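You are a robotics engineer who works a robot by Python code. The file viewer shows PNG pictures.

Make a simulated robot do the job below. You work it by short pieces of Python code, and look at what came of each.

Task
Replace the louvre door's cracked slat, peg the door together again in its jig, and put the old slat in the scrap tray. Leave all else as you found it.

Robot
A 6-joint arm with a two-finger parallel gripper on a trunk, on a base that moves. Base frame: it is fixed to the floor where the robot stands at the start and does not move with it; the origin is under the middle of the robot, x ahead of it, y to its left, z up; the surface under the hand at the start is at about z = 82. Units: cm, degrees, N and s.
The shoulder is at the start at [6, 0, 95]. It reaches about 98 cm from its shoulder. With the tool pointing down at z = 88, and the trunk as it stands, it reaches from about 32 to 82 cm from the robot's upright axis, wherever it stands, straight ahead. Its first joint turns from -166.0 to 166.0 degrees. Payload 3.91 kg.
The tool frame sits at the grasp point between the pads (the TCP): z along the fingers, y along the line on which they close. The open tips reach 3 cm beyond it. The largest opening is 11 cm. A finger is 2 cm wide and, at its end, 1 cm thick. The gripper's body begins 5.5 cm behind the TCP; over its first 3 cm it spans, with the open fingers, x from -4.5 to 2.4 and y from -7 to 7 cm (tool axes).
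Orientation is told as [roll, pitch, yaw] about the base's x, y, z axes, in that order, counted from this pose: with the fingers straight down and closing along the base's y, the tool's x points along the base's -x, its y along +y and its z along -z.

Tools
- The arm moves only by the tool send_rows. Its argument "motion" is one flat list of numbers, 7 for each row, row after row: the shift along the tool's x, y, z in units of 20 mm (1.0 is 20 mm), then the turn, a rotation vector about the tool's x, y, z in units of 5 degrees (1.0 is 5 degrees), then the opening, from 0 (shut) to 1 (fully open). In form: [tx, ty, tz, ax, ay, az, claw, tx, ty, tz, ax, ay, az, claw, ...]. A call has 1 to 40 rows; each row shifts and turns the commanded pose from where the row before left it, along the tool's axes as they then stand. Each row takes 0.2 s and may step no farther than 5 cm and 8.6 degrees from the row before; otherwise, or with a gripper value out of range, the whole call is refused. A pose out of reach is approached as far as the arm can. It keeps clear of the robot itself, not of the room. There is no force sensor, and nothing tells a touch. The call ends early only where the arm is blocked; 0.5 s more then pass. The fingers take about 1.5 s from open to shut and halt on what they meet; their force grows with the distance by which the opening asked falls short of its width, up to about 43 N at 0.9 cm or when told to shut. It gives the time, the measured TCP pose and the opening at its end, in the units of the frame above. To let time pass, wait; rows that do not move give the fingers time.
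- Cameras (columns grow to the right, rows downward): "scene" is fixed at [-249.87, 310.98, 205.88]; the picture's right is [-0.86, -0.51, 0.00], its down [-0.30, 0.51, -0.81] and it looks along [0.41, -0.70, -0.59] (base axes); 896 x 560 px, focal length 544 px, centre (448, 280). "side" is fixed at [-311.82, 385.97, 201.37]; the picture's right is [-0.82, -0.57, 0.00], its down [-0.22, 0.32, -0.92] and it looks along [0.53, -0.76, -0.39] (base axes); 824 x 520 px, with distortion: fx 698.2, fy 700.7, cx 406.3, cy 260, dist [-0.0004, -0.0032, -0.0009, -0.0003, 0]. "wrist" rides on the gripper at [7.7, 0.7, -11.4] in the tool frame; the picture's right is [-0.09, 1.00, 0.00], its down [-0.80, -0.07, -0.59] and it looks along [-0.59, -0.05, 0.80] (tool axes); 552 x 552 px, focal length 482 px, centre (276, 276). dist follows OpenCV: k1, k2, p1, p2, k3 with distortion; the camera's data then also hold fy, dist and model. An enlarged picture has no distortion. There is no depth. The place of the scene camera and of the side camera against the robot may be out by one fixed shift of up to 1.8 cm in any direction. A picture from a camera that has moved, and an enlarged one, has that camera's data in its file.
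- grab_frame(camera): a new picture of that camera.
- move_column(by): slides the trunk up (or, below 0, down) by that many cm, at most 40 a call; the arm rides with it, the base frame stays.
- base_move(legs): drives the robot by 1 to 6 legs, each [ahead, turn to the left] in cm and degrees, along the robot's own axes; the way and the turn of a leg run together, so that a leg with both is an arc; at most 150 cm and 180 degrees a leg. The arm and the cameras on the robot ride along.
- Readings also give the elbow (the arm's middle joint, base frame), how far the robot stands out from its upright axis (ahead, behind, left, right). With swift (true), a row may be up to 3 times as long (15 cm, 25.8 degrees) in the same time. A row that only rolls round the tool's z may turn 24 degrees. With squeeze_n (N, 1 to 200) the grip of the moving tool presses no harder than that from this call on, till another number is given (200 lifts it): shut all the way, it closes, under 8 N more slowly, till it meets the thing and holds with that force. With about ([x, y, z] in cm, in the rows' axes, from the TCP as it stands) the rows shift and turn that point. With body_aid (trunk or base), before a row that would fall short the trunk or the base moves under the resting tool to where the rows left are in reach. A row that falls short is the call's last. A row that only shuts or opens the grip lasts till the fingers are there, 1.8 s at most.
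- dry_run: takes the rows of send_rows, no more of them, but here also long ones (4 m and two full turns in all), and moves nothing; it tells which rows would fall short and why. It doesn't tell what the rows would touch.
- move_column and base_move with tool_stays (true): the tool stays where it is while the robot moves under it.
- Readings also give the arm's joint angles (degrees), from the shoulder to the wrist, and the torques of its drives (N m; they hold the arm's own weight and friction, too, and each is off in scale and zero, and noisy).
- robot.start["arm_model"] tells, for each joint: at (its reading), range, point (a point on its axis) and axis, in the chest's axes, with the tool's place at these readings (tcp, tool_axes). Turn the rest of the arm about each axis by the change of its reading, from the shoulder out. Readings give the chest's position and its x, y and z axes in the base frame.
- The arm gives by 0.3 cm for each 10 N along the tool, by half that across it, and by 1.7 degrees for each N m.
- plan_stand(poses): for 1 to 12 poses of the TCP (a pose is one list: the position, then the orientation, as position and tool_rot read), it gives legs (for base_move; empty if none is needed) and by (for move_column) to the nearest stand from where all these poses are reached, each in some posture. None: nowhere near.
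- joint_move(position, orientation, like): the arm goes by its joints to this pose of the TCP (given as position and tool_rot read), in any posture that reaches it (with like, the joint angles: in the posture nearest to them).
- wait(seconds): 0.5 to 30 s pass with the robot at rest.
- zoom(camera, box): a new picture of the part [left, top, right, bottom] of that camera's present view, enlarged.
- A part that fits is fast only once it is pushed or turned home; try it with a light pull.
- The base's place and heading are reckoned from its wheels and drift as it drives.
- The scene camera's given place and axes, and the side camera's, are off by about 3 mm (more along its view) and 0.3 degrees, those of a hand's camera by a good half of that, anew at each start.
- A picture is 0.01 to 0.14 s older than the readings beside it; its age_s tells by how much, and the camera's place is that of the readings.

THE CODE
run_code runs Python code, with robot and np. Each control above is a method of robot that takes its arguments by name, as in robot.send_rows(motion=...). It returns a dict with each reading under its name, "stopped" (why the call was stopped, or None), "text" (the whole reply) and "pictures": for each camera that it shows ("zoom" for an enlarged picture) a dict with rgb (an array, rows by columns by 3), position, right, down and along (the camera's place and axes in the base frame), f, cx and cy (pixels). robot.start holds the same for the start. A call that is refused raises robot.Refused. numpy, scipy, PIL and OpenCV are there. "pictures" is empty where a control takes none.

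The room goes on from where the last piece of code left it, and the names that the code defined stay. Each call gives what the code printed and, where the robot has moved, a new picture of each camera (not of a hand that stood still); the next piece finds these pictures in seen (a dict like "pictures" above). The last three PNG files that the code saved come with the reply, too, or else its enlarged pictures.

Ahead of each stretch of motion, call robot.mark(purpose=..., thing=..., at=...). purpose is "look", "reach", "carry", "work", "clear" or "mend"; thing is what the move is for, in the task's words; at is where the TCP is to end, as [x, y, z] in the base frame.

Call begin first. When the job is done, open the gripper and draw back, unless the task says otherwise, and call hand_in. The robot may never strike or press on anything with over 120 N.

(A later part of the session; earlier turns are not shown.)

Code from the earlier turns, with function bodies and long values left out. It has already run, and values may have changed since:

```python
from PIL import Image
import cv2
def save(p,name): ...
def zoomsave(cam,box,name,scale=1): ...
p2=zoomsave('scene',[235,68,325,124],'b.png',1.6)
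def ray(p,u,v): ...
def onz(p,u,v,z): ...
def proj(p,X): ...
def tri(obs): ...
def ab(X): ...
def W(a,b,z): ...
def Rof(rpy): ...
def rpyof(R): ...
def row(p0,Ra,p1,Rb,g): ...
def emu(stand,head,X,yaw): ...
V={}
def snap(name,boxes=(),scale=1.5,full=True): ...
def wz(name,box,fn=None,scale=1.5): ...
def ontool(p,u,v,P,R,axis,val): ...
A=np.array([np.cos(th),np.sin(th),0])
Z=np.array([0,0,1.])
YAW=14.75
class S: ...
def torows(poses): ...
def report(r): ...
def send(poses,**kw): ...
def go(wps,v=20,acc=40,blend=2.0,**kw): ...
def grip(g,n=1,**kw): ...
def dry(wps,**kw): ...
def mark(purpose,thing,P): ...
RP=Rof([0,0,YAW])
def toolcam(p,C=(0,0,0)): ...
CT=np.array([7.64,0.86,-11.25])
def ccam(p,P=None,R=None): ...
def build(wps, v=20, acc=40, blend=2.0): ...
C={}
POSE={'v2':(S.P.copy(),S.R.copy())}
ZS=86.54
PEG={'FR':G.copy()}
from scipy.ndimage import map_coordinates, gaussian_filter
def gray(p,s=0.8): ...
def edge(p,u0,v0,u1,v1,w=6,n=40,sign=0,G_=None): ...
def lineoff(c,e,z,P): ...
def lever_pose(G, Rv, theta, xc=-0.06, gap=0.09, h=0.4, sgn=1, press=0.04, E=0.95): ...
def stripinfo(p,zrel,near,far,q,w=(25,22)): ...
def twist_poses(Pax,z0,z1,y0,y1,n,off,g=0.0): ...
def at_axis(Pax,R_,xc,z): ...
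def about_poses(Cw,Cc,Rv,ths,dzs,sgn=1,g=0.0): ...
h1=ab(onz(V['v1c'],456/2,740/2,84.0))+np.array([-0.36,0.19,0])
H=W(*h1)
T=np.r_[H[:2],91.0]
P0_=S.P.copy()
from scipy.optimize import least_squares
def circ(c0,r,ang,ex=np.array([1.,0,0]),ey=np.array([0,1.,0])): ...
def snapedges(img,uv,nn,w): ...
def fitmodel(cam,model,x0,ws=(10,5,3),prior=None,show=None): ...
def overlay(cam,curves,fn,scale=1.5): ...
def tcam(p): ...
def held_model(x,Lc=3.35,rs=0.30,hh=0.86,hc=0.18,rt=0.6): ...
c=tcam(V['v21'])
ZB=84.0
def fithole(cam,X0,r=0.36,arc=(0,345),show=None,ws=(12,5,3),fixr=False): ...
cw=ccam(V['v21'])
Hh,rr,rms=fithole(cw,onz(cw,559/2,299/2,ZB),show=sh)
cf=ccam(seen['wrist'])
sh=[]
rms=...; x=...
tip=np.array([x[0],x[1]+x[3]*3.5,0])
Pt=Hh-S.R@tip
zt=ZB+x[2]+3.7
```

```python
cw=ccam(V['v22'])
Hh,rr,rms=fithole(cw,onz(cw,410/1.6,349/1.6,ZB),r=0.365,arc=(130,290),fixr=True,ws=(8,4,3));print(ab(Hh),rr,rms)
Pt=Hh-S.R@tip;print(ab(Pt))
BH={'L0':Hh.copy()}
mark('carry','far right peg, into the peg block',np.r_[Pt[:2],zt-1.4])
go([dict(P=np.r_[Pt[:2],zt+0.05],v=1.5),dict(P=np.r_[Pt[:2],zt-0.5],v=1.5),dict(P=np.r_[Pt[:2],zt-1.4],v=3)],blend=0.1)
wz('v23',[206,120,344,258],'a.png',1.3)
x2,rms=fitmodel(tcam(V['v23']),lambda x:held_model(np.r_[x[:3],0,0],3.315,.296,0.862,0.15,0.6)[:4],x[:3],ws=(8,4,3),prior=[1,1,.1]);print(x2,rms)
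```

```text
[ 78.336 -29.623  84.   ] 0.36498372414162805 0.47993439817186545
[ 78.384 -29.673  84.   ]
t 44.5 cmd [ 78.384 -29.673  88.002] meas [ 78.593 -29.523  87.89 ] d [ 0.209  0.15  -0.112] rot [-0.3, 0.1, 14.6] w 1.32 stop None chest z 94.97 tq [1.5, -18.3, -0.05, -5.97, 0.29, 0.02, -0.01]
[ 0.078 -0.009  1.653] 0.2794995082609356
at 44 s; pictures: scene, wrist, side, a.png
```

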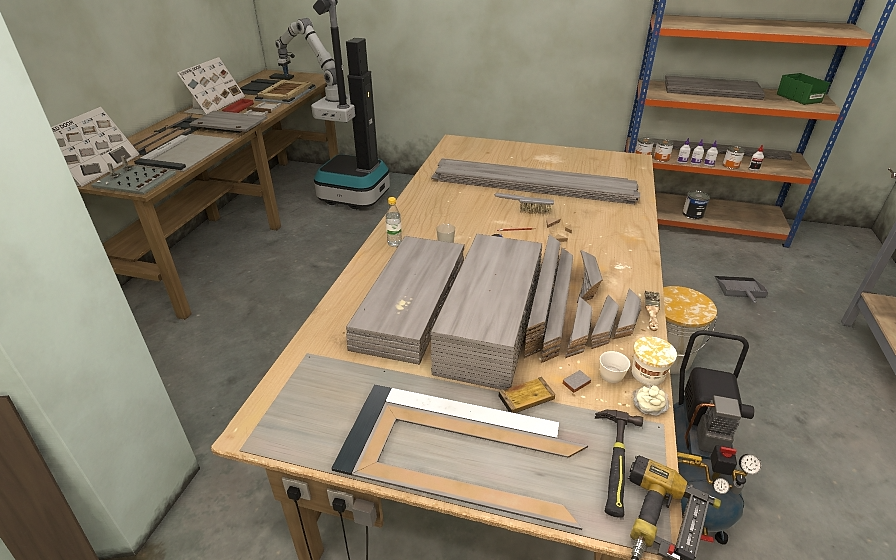

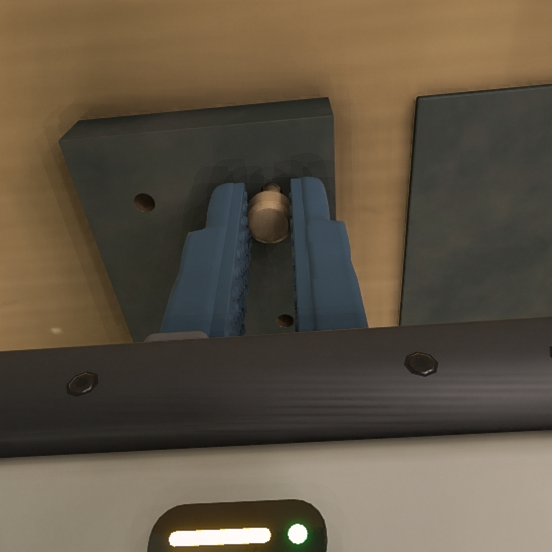

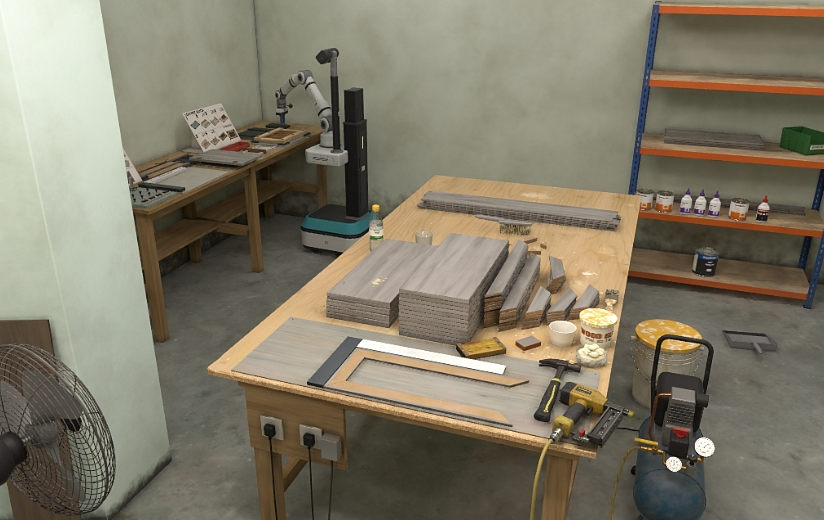

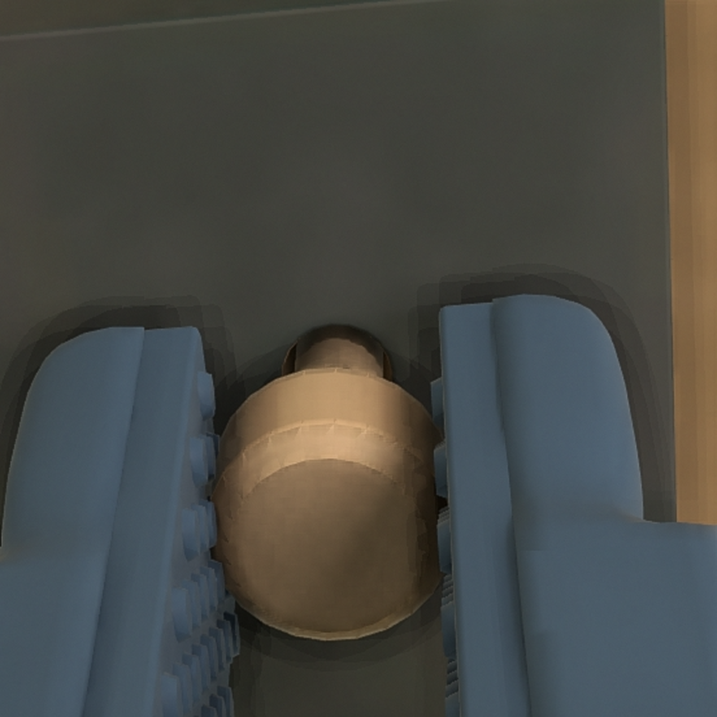

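```python
POSE_BLOCK={'L0':S.P.copy()}
GO=0.24
mark('clear','far right peg',S.P+[0,0,3])
grip(GO)
wz('v24',[206,120,344,258],None)
T=W(70.45,4.4,91.6)
mark('reach','far middle peg',np.r_[T[:2],89.63])
go([dict(P=S.P+[0,0,5.5],blend=2.5,v=15),dict(P=T+[0,0,2.2],blend=2.5),dict(P=T,v=8)],v=22)
wz('v25',[206,104,344,242],'a.png',1.5)
V['v25f']=robot.grab_frame(camera='wrist')['pictures']['wrist'];POSE['v25']=(S.P.copy(),S.R.copy())
def head_model(x,z0):
    c0=np.array([x[0],x[1],z0]);ex=S.R[:,0]*[1,1,0];ey=S.R[:,1]*[1,1,0];d=-Z
    return [circ(c0,.6,np.linspace(-60,70,14),ex,ey),circ(c0+d*.15,.75,np.linspace(-80,90,18),ex,ey),circ(c0+d*.15,.75,np.linspace(110,260,16),ex,ey),circ(c0+d*.862,.75,np.linspace(-50,60,12),ex,ey)]
def fithead(cam,X0,show=None,search=0.45):
    img=np.asarray(cam['rgb']).astype(float);gm=0
    for i in range(3):
        gy,gx=np.gradient(gaussian_filter(img[:,:,i],1.5));gm=gm+gx**2+gy**2
    gm=np.sqrt(gm);gm=np.minimum(gm,np.percentile(gm,97))
    best=None
    for dx in np.arange(-search,search+.01,0.03):
        for dy in np.arange(-search,search+.01,0.03):
            uv=proj(cam,np.vstack(head_model([X0[0]+dx,X0[1]+dy],X0[2])));sc=map_coordinates(gm,[uv[:,1]-.5,uv[:,0]-.5],order=1).mean()
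            if best is None or sc>best[0]: best=(sc,X0[0]+dx,X0[1]+dy)
    x,rms=fitmodel(cam,lambda x:head_model(x,X0[2]),best[1:],ws=(4,3),show=show)
    return np.array([x[0],x[1],X0[2]]),rms
sh=[];cw=ccam(V['v25']);Xh,rms=fithead(cw,np.r_[T[:2],ZS+0.9],sh);print(ab(Xh),rms);overlay(cw,sh,'a.png',1.4)
```

```text
t 45.3 cmd [ 78.384 -29.673  88.002] meas [ 78.658 -29.592  87.97 ] d [ 0.274  0.081 -0.032] rot [0.1, 0.3, 14.7] w 2.65 stop None chest z 94.97 tq [1.3, -18.74, -0.25, -5.49, 0.19, 0.09, 0.04]
t 48.6 cmd [70.45  4.4  91.6 ] meas [70.701  4.601 91.53 ] d [ 0.251  0.201 -0.07 ] rot [0.0, 0.0, 14.7] w 2.65 stop None chest z 94.98 tq [1.68, -13.19, 0.04, -5.23, 0.29, 0.02, -0.01]
[70.394  4.485 87.44 ] 0.8158466447775039
at 49 s; pictures: scene, wrist, side, a.png
```

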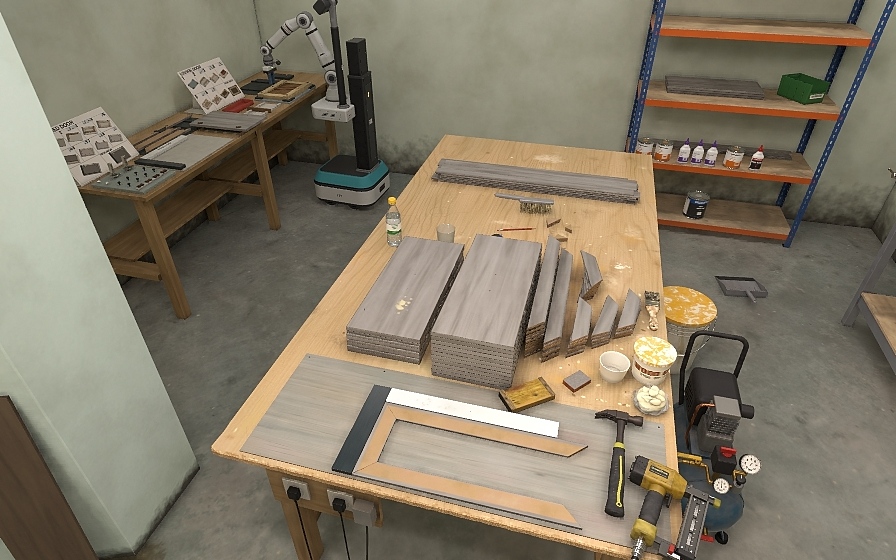

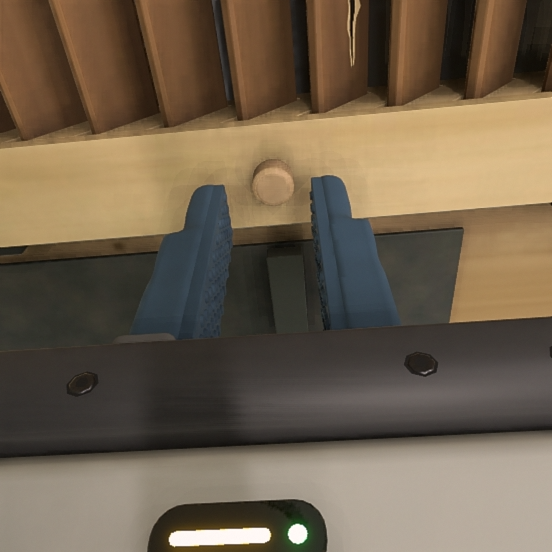

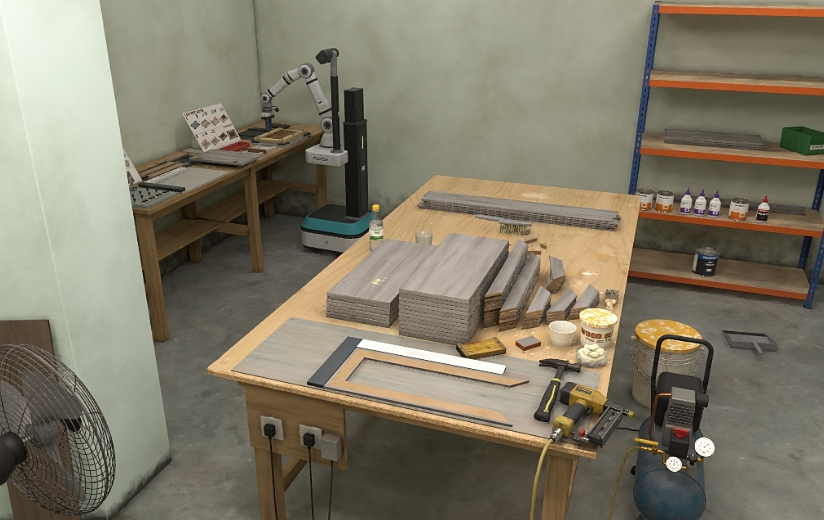

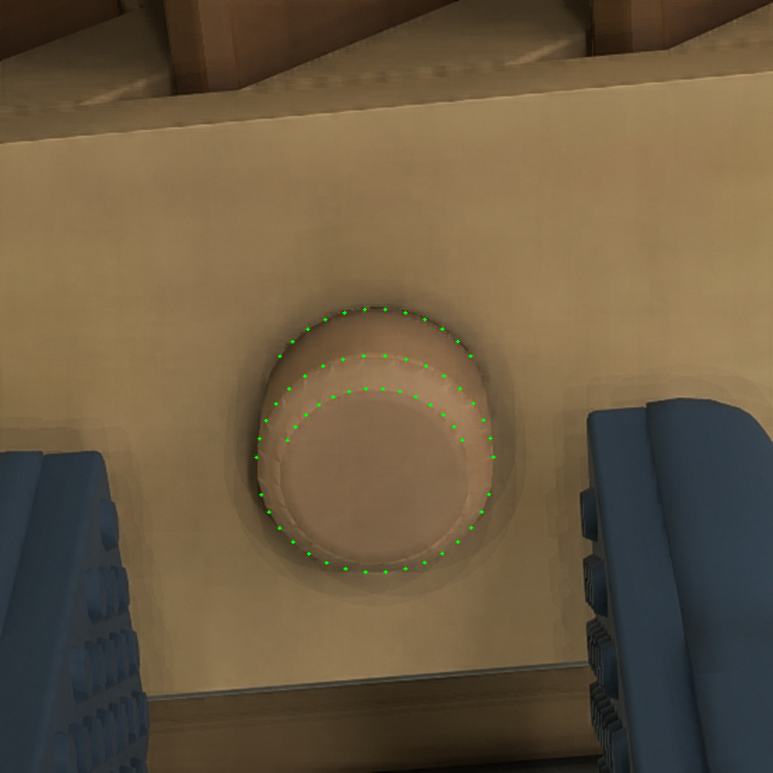

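```python
wz('s1',[270,0,408,138],'b.png',1.8)
wz('s2',[100,10,238,148],'c.png',1.8)
wz('s3',[414,0,552,138],None)
wz('s4',[230,200,460,430],None)
for k_ in ('s1','s2','s3','s4','v25f'): C[k_]=ccam(V[k_])
G=W(70.39,4.53,89.63);PEG['FM']=G.copy()
mark('reach','far middle peg',G)
go([dict(P=G+[0,0,1.2],v=4),dict(P=G,v=4)],blend=0.5)
wz('v26',[206,140,344,278],None)
sh=[];cw=ccam(V['v26']);Xh,rms=fithead(cw,np.r_[G[:2],ZS+0.9],sh,0.3);print(ab(Xh),rms,S.R.T@(Xh-S.P));overlay(cw,sh,'a.png',1.2)
```

```text
t 49.7 cmd [70.39  4.53 89.63] meas [70.633  4.578 89.62 ] d [ 0.243  0.048 -0.01 ] rot [0.0, 0.0, 14.7] w 2.65 stop None chest z 94.97 tq [1.61, -13.06, 0.0, -4.83, 0.25, 0.0, -0.02]
[70.388  4.614 87.44 ] 0.6232923390526242 [0.002 0.084 2.19 ]
at 50 s; pictures: scene, wrist, side, b.png, c.png, a.png
```

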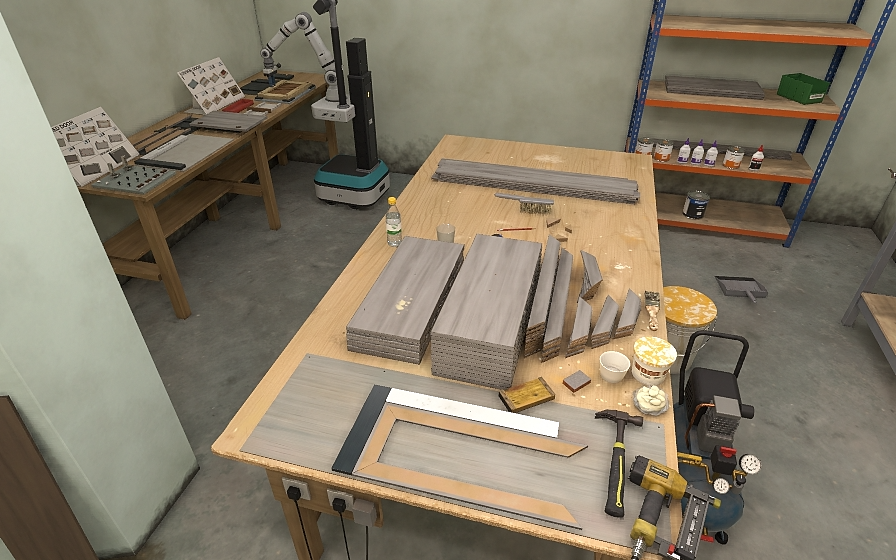

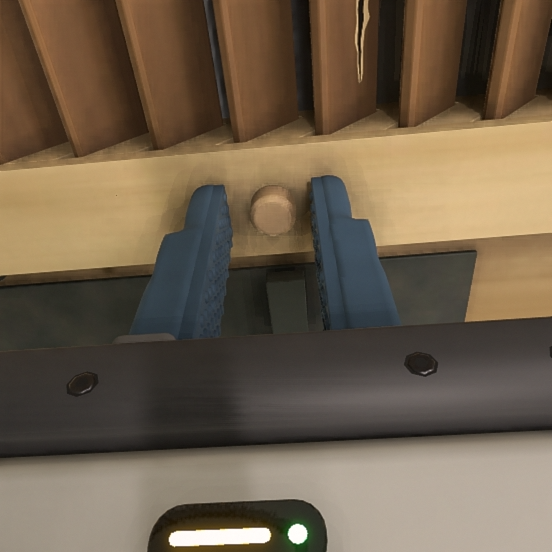

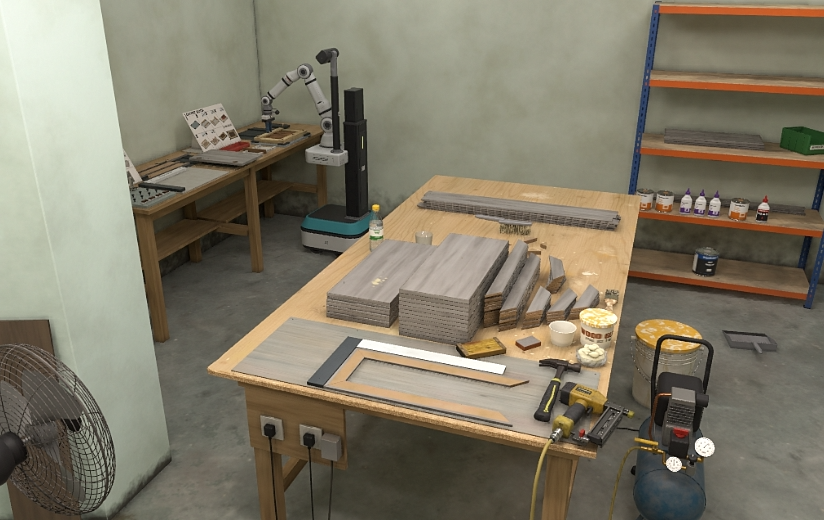

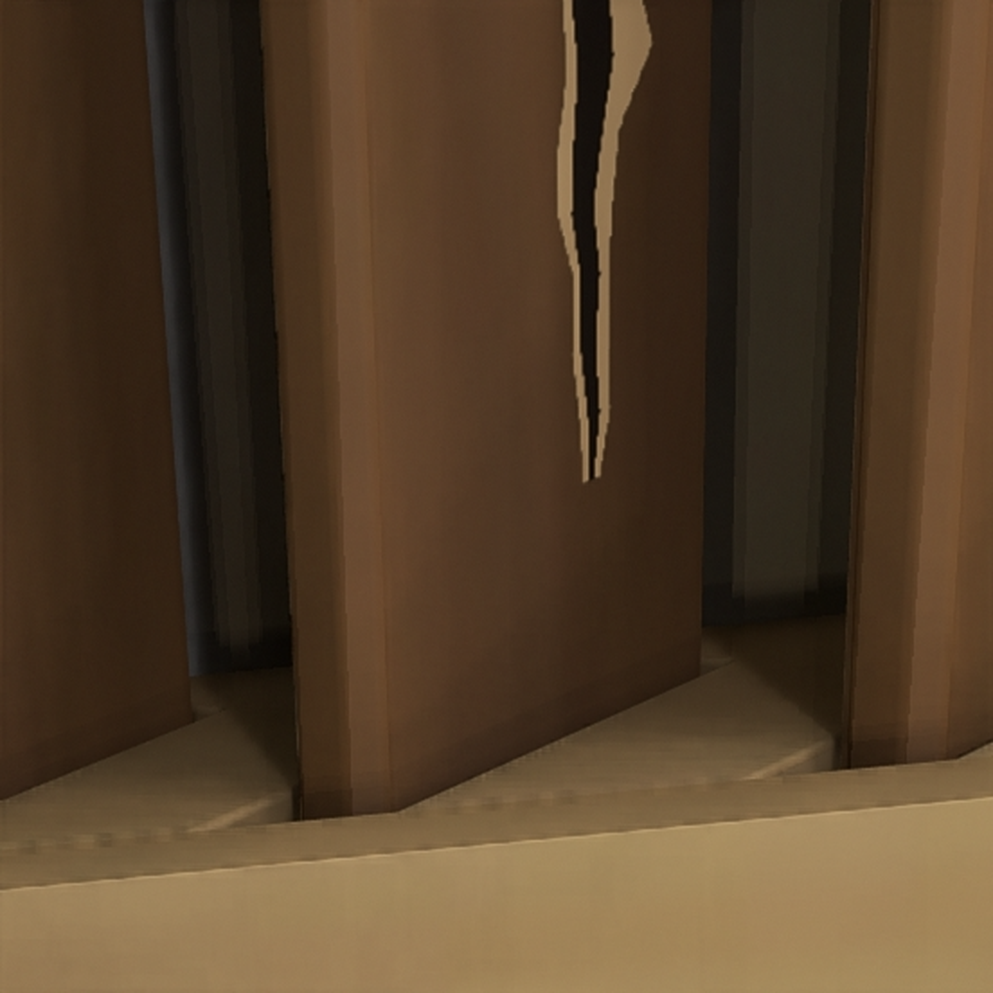

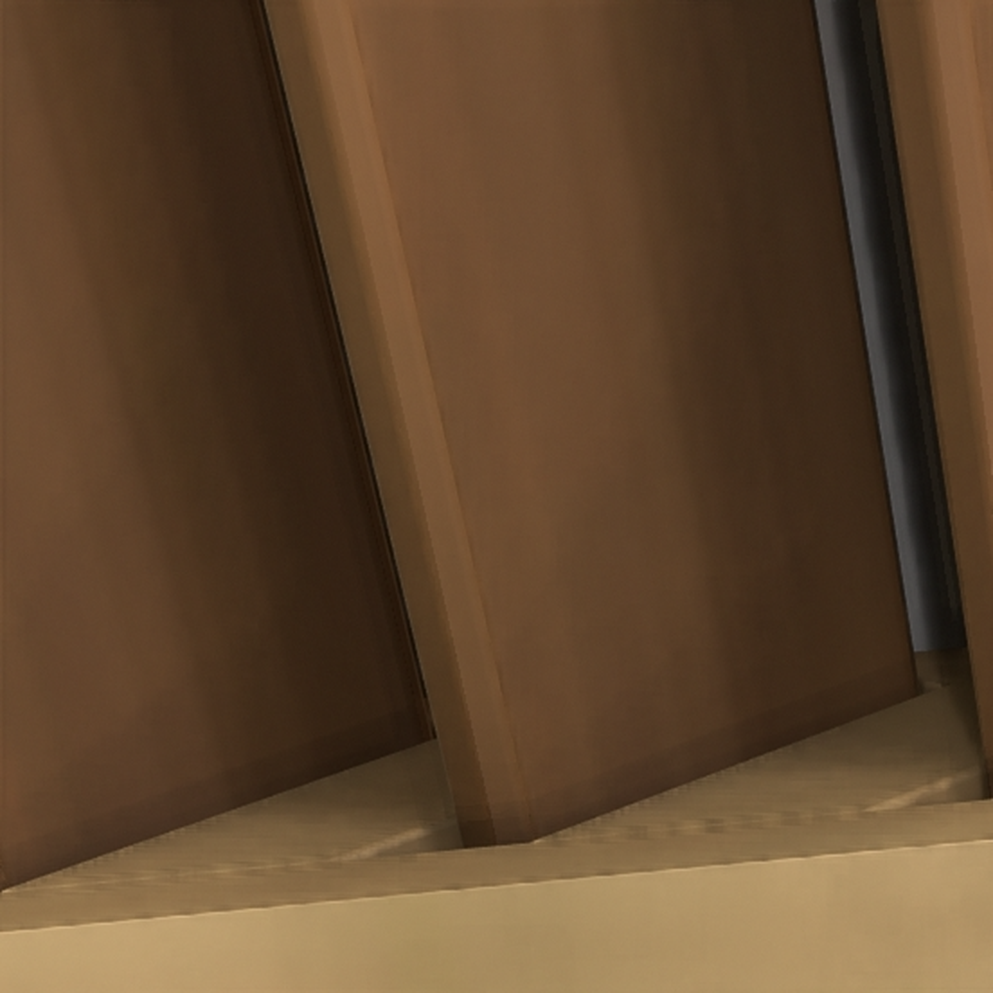

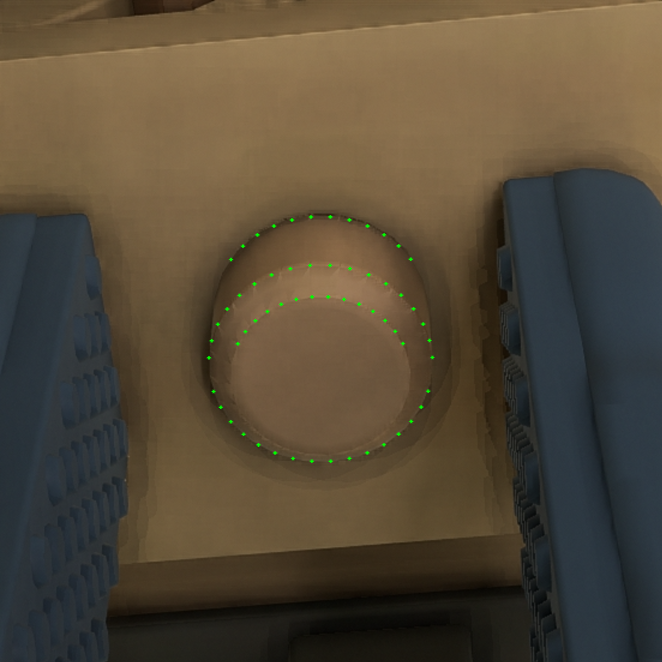

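```python
SBOX=[245,70,325,120]
def sview():
    return robot.zoom(camera='scene',box=SBOX)['pictures']['zoom']
SOFF=np.array([1.5,1.7,0.0])   # scene camera's offset against the hand's frame (rough)
def sshift(ref,cur,X,hw=(34,16)):
    u,v=proj(ref,X).round().astype(int)
    g0=cv2.GaussianBlur(np.asarray(ref['rgb']).astype(np.float32).mean(2),(0,0),1.2);g1=cv2.GaussianBlur(np.asarray(cur['rgb']).astype(np.float32).mean(2),(0,0),1.2)
    g0=g0-cv2.GaussianBlur(g0,(0,0),6);g1=g1-cv2.GaussianBlur(g1,(0,0),6)
    t=g0[v-hw[1]:v+hw[1],u-hw[0]:u+hw[0]];dz=proj(ref,X+Z)-proj(ref,X);best=[]
    yy,xx=np.mgrid[v-hw[1]:v+hw[1],u-hw[0]:u+hw[0]]
    zs=np.arange(-0.3,1.5,0.02)
    for z in zs:
        s_=map_coordinates(g1,[yy+dz[1]*z,xx+dz[0]*z],order=1);best.append(np.corrcoef(t.ravel(),s_.ravel())[0,1])
    i=int(np.argmax(best));return round(float(zs[i]),2),round(best[i],2)
SREF=sview()
# offset of the scene camera, from the middle near peg and the empty hole
print(ab(onz(p2,603/1.6,281/1.6,87.44)),ab(onz(p2,772/1.6,186/1.6,87.44)))
SOFF=onz(p2,603/1.6,281/1.6,87.44)-W(70.39,4.6,87.44);print(SOFF)
def hang(a_,b_,cur=None):
    cur=sview() if cur is None else cur
    return sshift(SREF,cur,W(a_,b_,86.0)+SOFF)
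def strokes(Pax,z0,plan,off=np.zeros(3),step=20):
    # plan: list of (yaw, z) ends of strokes; eased at both ends
    out=[];y0=rpyof(S.R)[2] if not hasattr(S,'yaw') or S.yaw is None else S.yaw
    y0=rpyof(S.R)[2]
    for y1,z1 in plan:
        n=int(np.ceil(abs(y1-y0)/step))+1
        w=np.ones(n);w[0]=w[-1]=0.5;ts=np.cumsum(w)/w.sum()
        for t in ts:
            R_=Rof([0,0,y0+(y1-y0)*t]);P_=Pax-R_@off;P_[2]=z0+(z1-z0)*t;out.append((P_,R_,0.0))
        y0,z0=y1,z1
    return out
Pax=W(70.39,4.60,89.63)
mark('work','far middle peg',Pax+[0,0,3])
send([(Pax,RP,0.0)]*2+[(Pax,RP,0.0)]*0)
grip(0.0)
ps=[(Pax+Z*0.15,RP,0.0)]+strokes(Pax,89.63+0.25,[(YAW-105,89.63+0.45),(YAW+105,89.63+0.85)])
print(len(ps),robot.dry_run(motion=torows(ps))['text'])
send(ps)
cur=sview();print(hang(68.5,11,cur),hang(68.5,-3,cur),hang(70,20,cur))
save(cur,'b.png')
wz('v27',[184,120,368,304],'a.png',1.3)
```

```text
[71.959  6.681 87.44 ] [72.185 -9.11  87.44 ]
[0.988 2.412 0.   ]
t 50.7 cmd [70.39  4.6  89.63] meas [70.648  4.594 89.61 ] d [ 0.258 -0.006 -0.02 ] rot [0.0, 0.0, 14.7] w 1.34 stop None chest z 94.98 tq [1.16, -13.1, -0.02, -5.28, 0.18, 0.06, 0.05]
t 51.0 cmd [70.39  4.6  89.63] meas [70.648  4.594 89.61 ] d [ 0.258 -0.006 -0.02 ] rot [0.0, 0.0, 14.7] w 1.34 stop None chest z 94.97 tq [1.11, -13.14, -0.11, -4.93, 0.21, 0.04, 0.02]
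20 every row is in reach
t 55.4 cmd [70.39  4.6  90.48] meas [70.575  4.593 90.38 ] d [ 0.185 -0.007 -0.1  ] rot [-0.2, 0.0, 119.8] w 1.34 stop None chest z 94.97 tq [1.13, -14.81, -0.22, -6.37, 0.06, -0.22, 0.05]
(0.08, np.float64(0.97)) (0.1, np.float64(0.97)) (0.08, np.float64(0.98))
at 55 s; pictures: scene, wrist, side, b.png, a.png
```

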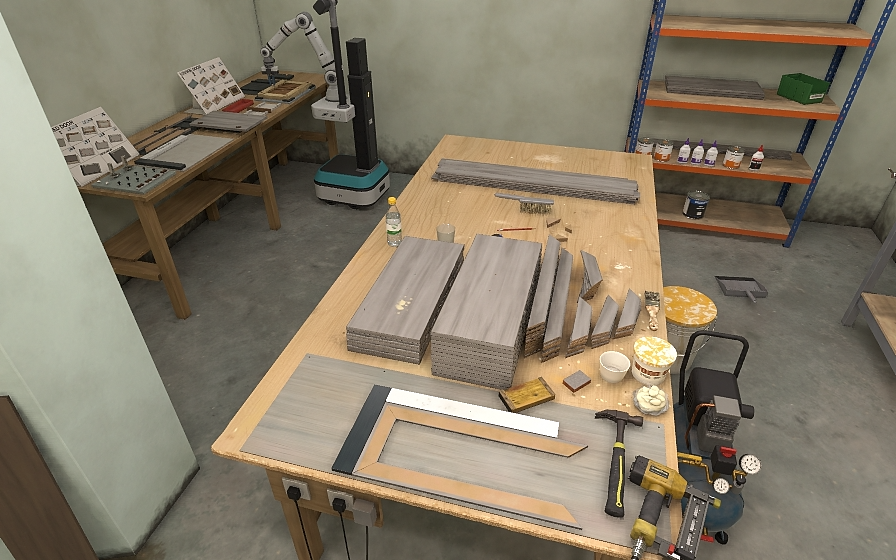

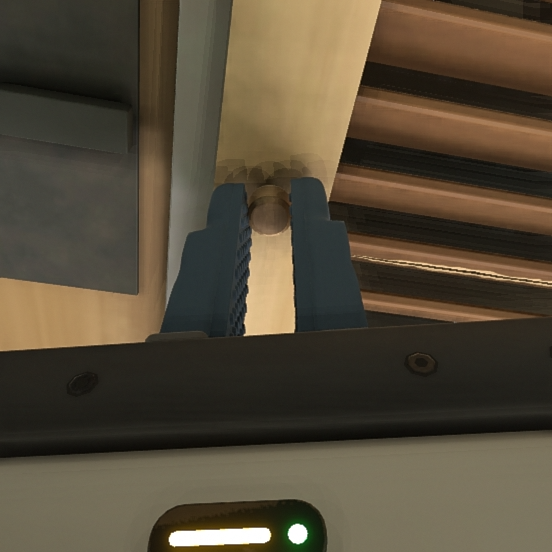

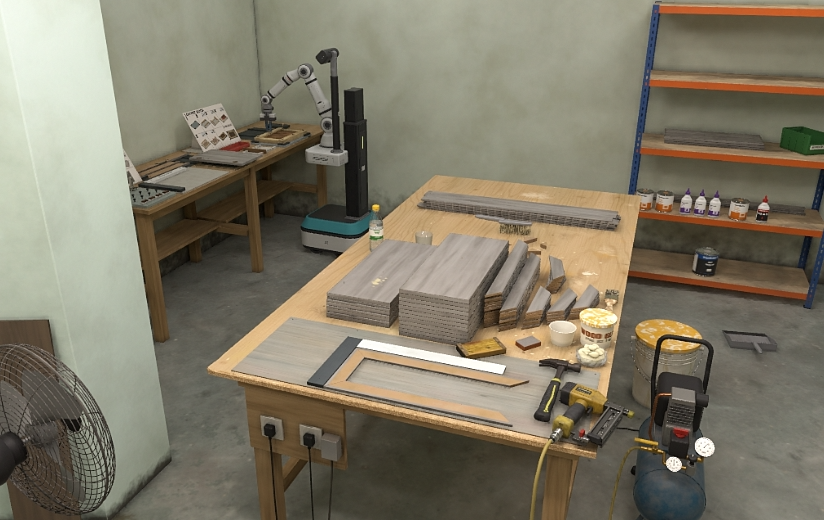

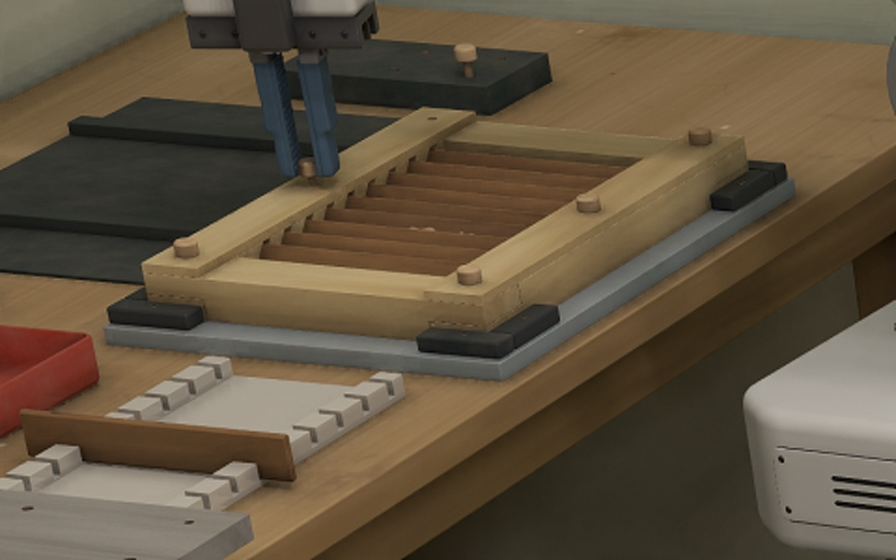

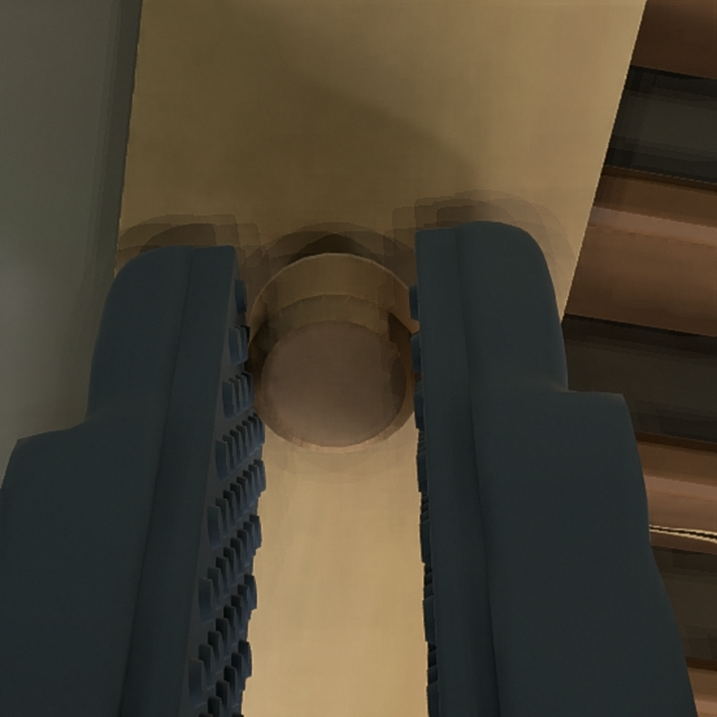

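```python
ps=strokes(Pax,S.P[2],[(YAW-105,89.63+1.75),(YAW,89.63+2.5)])
send(ps)
cur=sview();print(hang(68.5,11,cur),hang(68.5,-3,cur),hang(70,20,cur))
wz('v28',[206,120,344,258],'a.png',1.2)
```

```text
t 59.7 cmd [70.39  4.6  92.13] meas [70.494  4.676 92.   ] d [ 0.104  0.076 -0.13 ] rot [0.2, -0.1, 14.7] w 1.34 stop None chest z 94.97 tq [1.48, -12.75, -0.04, -5.69, 0.32, 0.17, 0.05]
(0.0, np.float64(0.98)) (-0.02, np.float64(0.96)) (0.0, np.float64(1.0))
at 60 s; pictures: scene, wrist, side, a.png
```

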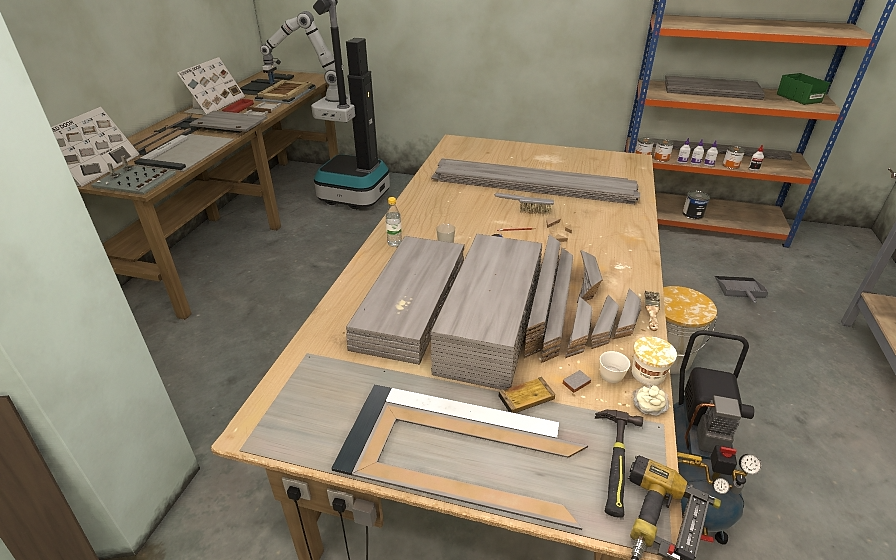

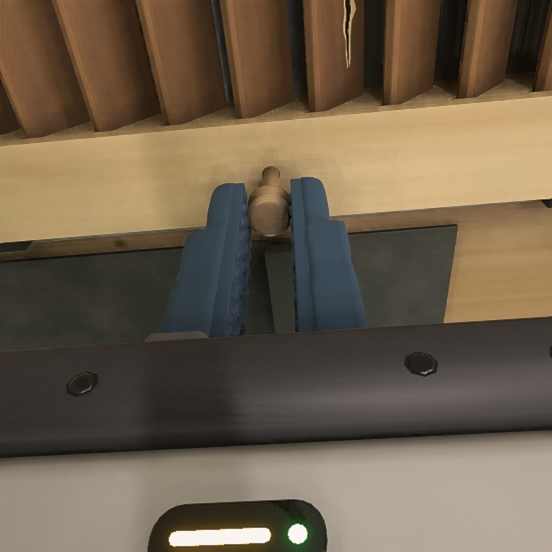

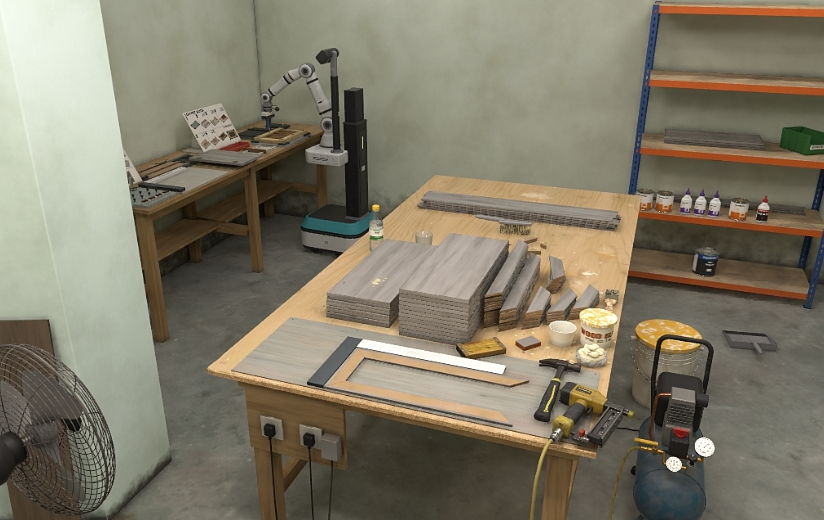

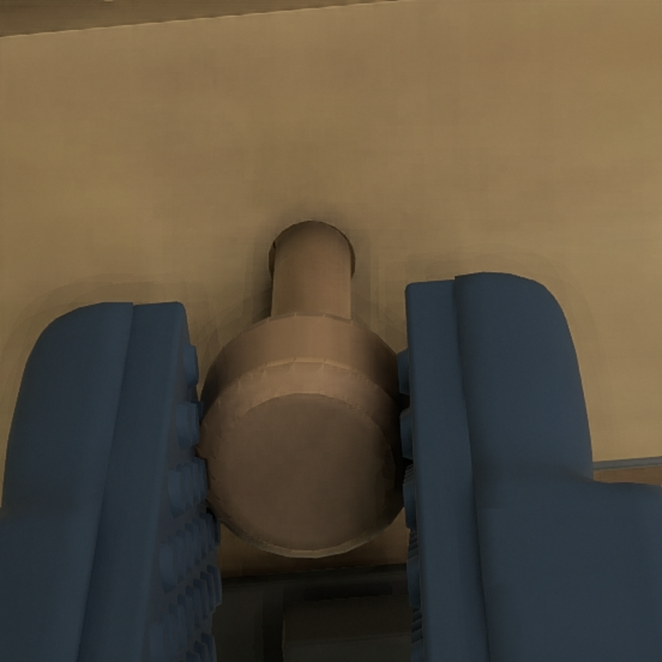

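```python
BH0={f'{s_}{i}':W(78.33+6.0*i,-29.6-(4.5 if s_=='R' else 0),ZB) for s_ in 'LR' for i in range(3)}
def fitheld(p,zh,show=None):
    c=tcam(p);img=np.asarray(p['rgb']).astype(float);gm=0
    for i in range(3):
        gy,gx=np.gradient(gaussian_filter(img[:,:,i],1.5));gm=gm+gx**2+gy**2
    gm=np.sqrt(gm);gm=np.minimum(gm,np.percentile(gm,97))
    hm=lambda x,tx=0,ty=0: held_model(np.r_[x[0],x[1],zh,tx,ty],3.315,.296,0.862,0.15,0.6)
    def sc(cs):
        uv=proj(c,np.vstack(cs));return map_coordinates(gm,[uv[:,1]-.5,uv[:,0]-.5],order=1).mean()
    g1=max(((sc(hm([dx,dy])[:4]),dx,dy) for dx in np.arange(-.5,.51,.02) for dy in np.arange(-.1,.11,.02)))
    g2=max(((sc(hm(g1[1:],tx,ty)[4:]),tx,ty) for tx in np.arange(-.06,.061,.006) for ty in np.arange(-.06,.061,.006)))
    x,rms=fitmodel(c,lambda x:hm(x,x[2],x[3]),[g1[1],g1[2],g2[1],g2[2]],ws=(4,3),show=show)
    return x,np.array([x[0]+3.6*x[2],x[1]+3.6*x[3],0]),rms
def findhole(cam,X0,r,arc=(0,345),show=None,search=0.4):
    img=np.asarray(cam['rgb']).astype(float);gm=0
    for i in range(3):
        gy,gx=np.gradient(gaussian_filter(img[:,:,i],1.5));gm=gm+gx**2+gy**2
    gm=np.sqrt(gm);gm=np.minimum(gm,np.percentile(gm,97))
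    ex=S.R[:,0]*[1,1,0];ey=S.R[:,1]*[1,1,0]
    md=lambda x:[circ([x[0],x[1],X0[2]],r,np.linspace(arc[0],arc[1],36),ex,ey)]
    def sc(x):
        uv=proj(cam,md(x)[0]);return np.sqrt(map_coordinates(gm,[uv[:,1]-.5,uv[:,0]-.5],order=1)).mean()
    g=max(((sc([X0[0]+dx,X0[1]+dy]),X0[0]+dx,X0[1]+dy) for dx in np.arange(-search,search+.01,.02) for dy in np.arange(-search,search+.01,.02)))
    x,rms=fitmodel(cam,md,g[1:],ws=(3,2),show=show)
    return np.array([x[0],x[1],X0[2]]),rms
def look_insert(H,zh,r,fn='a.png'):
    p=wz('li',[215,125,335,245]);sh=[]
    x,tip,rms=fitheld(p,zh,sh);cw=ccam(p)
    Hh,rms2=findhole(cw,H,r,(-105,115),sh);overlay(cw,sh,fn,1.2)
    Pt=Hh-S.R@tip
    print('held',x,'tip',tip,round(rms,2),'hole',ab(Hh),round(rms2,2),'corr',ab(Pt-S.P)[:2])
    return Hh,Pt
def to_block(nm,thing,zh=2.19):
    H=BH0[nm];zt=ZB+zh+3.7;T=np.r_[H[:2],zt+1.0]
    mark('carry',thing+', to the peg block',np.r_[H[:2],zt-1.4])
    P0_=S.P.copy()
    go([dict(P=np.r_[P0_[:2],93.2],v=6,blend=0.2),dict(P=np.r_[P0_[:2],95.3],blend=1.6,v=15),dict(P=np.r_[T[:2],94.3],R=RP,blend=1.8),dict(P=T,v=6)],v=22,acc=25)
    return look_insert(H,zh,0.365)
Hh,Pt=to_block('R0','far middle peg')
```

```text
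t 63.5 cmd [ 78.33 -34.1   90.89] meas [ 78.463 -34.142  90.67 ] d [ 0.133 -0.042 -0.22 ] rot [0.0, 0.0, 14.8] w 1.34 stop None chest z 94.98 tq [1.2, -19.13, 0.16, -6.21, 0.15, 0.07, 0.06]
held [ 0.001 -0.019  0.011  0.009] tip [0.039 0.015 0.   ] 0.21 hole [ 78.535 -34.114  84.   ] 0.37 corr [ 0.245 -0.029]
at 64 s; pictures: scene, wrist, side, a.png
```

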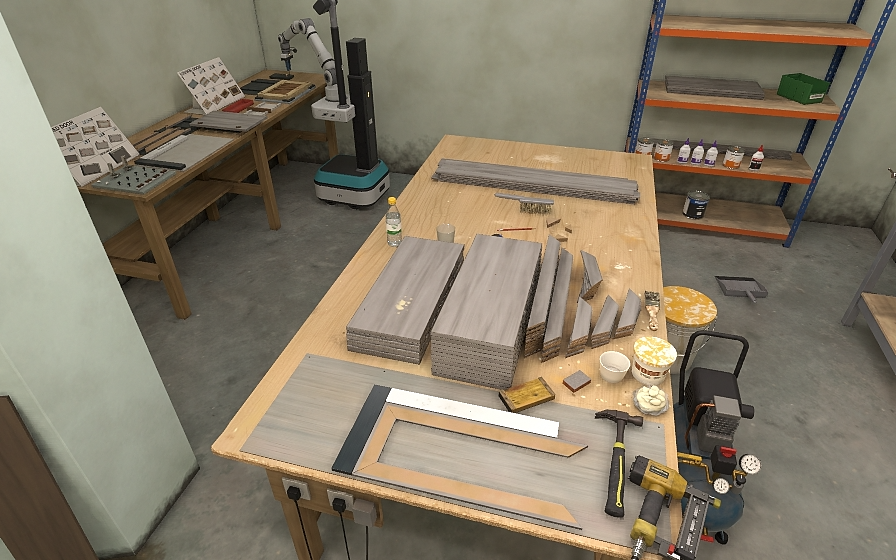

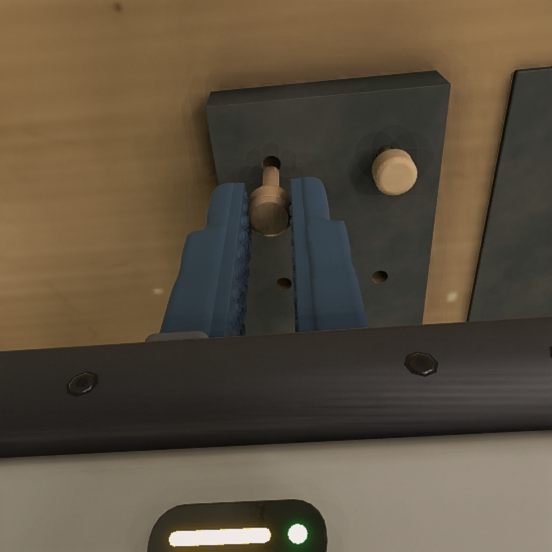

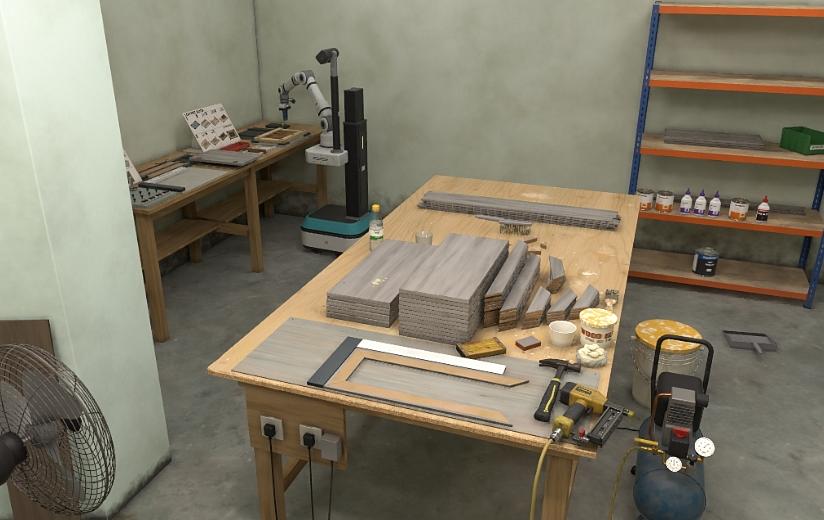

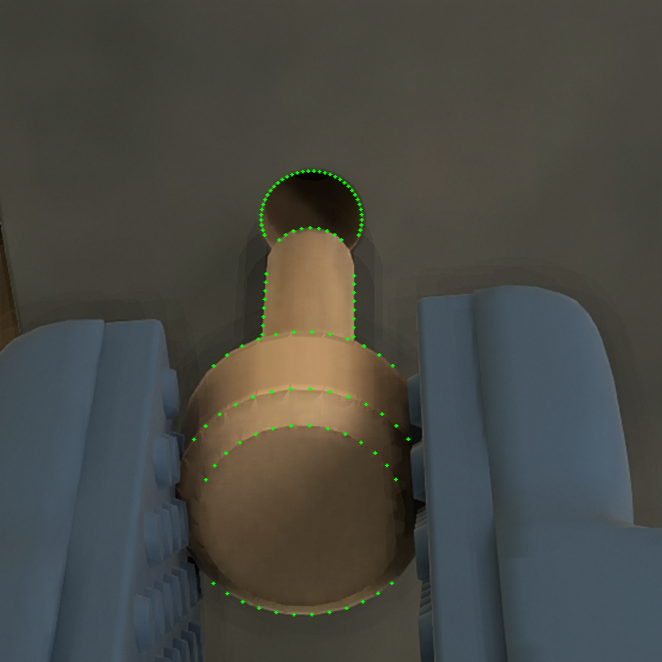

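```python
def set_in_block(nm,Pt,thing,zh=2.19):
    zt=ZB+zh+3.7
    mark('carry',thing+', into the peg block',np.r_[Pt[:2],zt-1.35])
    go([dict(P=np.r_[Pt[:2],zt+0.4],v=2.5),dict(P=np.r_[Pt[:2],zt-0.4],v=2),dict(P=np.r_[Pt[:2],zt-1.35],v=3)],blend=0.2)
    p=wz('li',[215,125,335,245],'b.png',0.9)
    x,rms=fitmodel(tcam(p),lambda x:held_model(np.r_[x[:2],zh,0,0],3.315,.296,0.862,0.15,0.6)[:4],[0,0],ws=(16,8,4,3));print('head after',x,rms)
    POSE_BLOCK[nm]=S.P.copy()
    dz=S.last['position'][2]-S.P[2]
    return abs(x[0])<0.2 and dz<0.15
def to_peg(nm,a_,b_,thing):
    mark('clear','peg in the block',S.P+[0,0,3])
    grip(GO)
    T=W(a_,b_,91.4)
    mark('reach',thing,np.r_[T[:2],89.63])
    go([dict(P=np.r_[S.P[:2],93.8],blend=2.5,v=15),dict(P=T+[0,0,2.4],blend=2.2),dict(P=T,v=7)],v=22,acc=25)
    V['f_'+nm]=robot.grab_frame(camera='wrist')['pictures']['wrist'];C['f_'+nm]=ccam(V['f_'+nm])
    p=wz('h',[206,110,344,248]);sh=[];cw=ccam(p);Xh,rms=fithead(cw,np.r_[T[:2],ZS+0.9],sh);print(ab(Xh),rms);overlay(cw,sh,'a.png',1.1)
    return Xh
print(V['li']['position']-S.R@np.array([7.6,0.7,-11.28])-S.P)
ok=set_in_block('R0',Pt-0.05*A,'far middle peg')
print(ok)
if ok: Xh=to_peg('NM',50.4,4.6,'near middle peg')
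```

```text
[-0.003  0.051 -0.02 ]
t 64.9 cmd [ 78.525 -34.129  88.54 ] meas [ 78.538 -34.131  88.58 ] d [ 0.014 -0.002  0.04 ] rot [0.0, 0.0, 14.8] w 1.34 stop None chest z 94.97 tq [1.41, -18.97, -0.11, -6.33, 0.29, -0.04, -0.01]
head after [ 0.001 -0.019] 1.004530490653534
True
t 65.7 cmd [ 78.525 -34.129  88.54 ] meas [ 78.57  -34.129  88.55 ] d [0.045 0.    0.01 ] rot [0.0, 0.0, 14.8] w 2.66 stop None chest z 94.97 tq [1.27, -19.81, -0.11, -5.38, 0.25, 0.04, 0.01]
t 69.8 cmd [50.4  4.6 91.4] meas [50.326  4.547 91.33 ] d [-0.074 -0.053 -0.07 ] rot [0.0, 0.0, 14.8] w 2.66 stop None chest z 94.98 tq [1.14, -3.97, -0.18, -4.7, 0.34, 0.03, 0.03]
[50.485  4.49  87.44 ] 0.8114443804776367
at 70 s; pictures: scene, wrist, side, b.png, a.png
```

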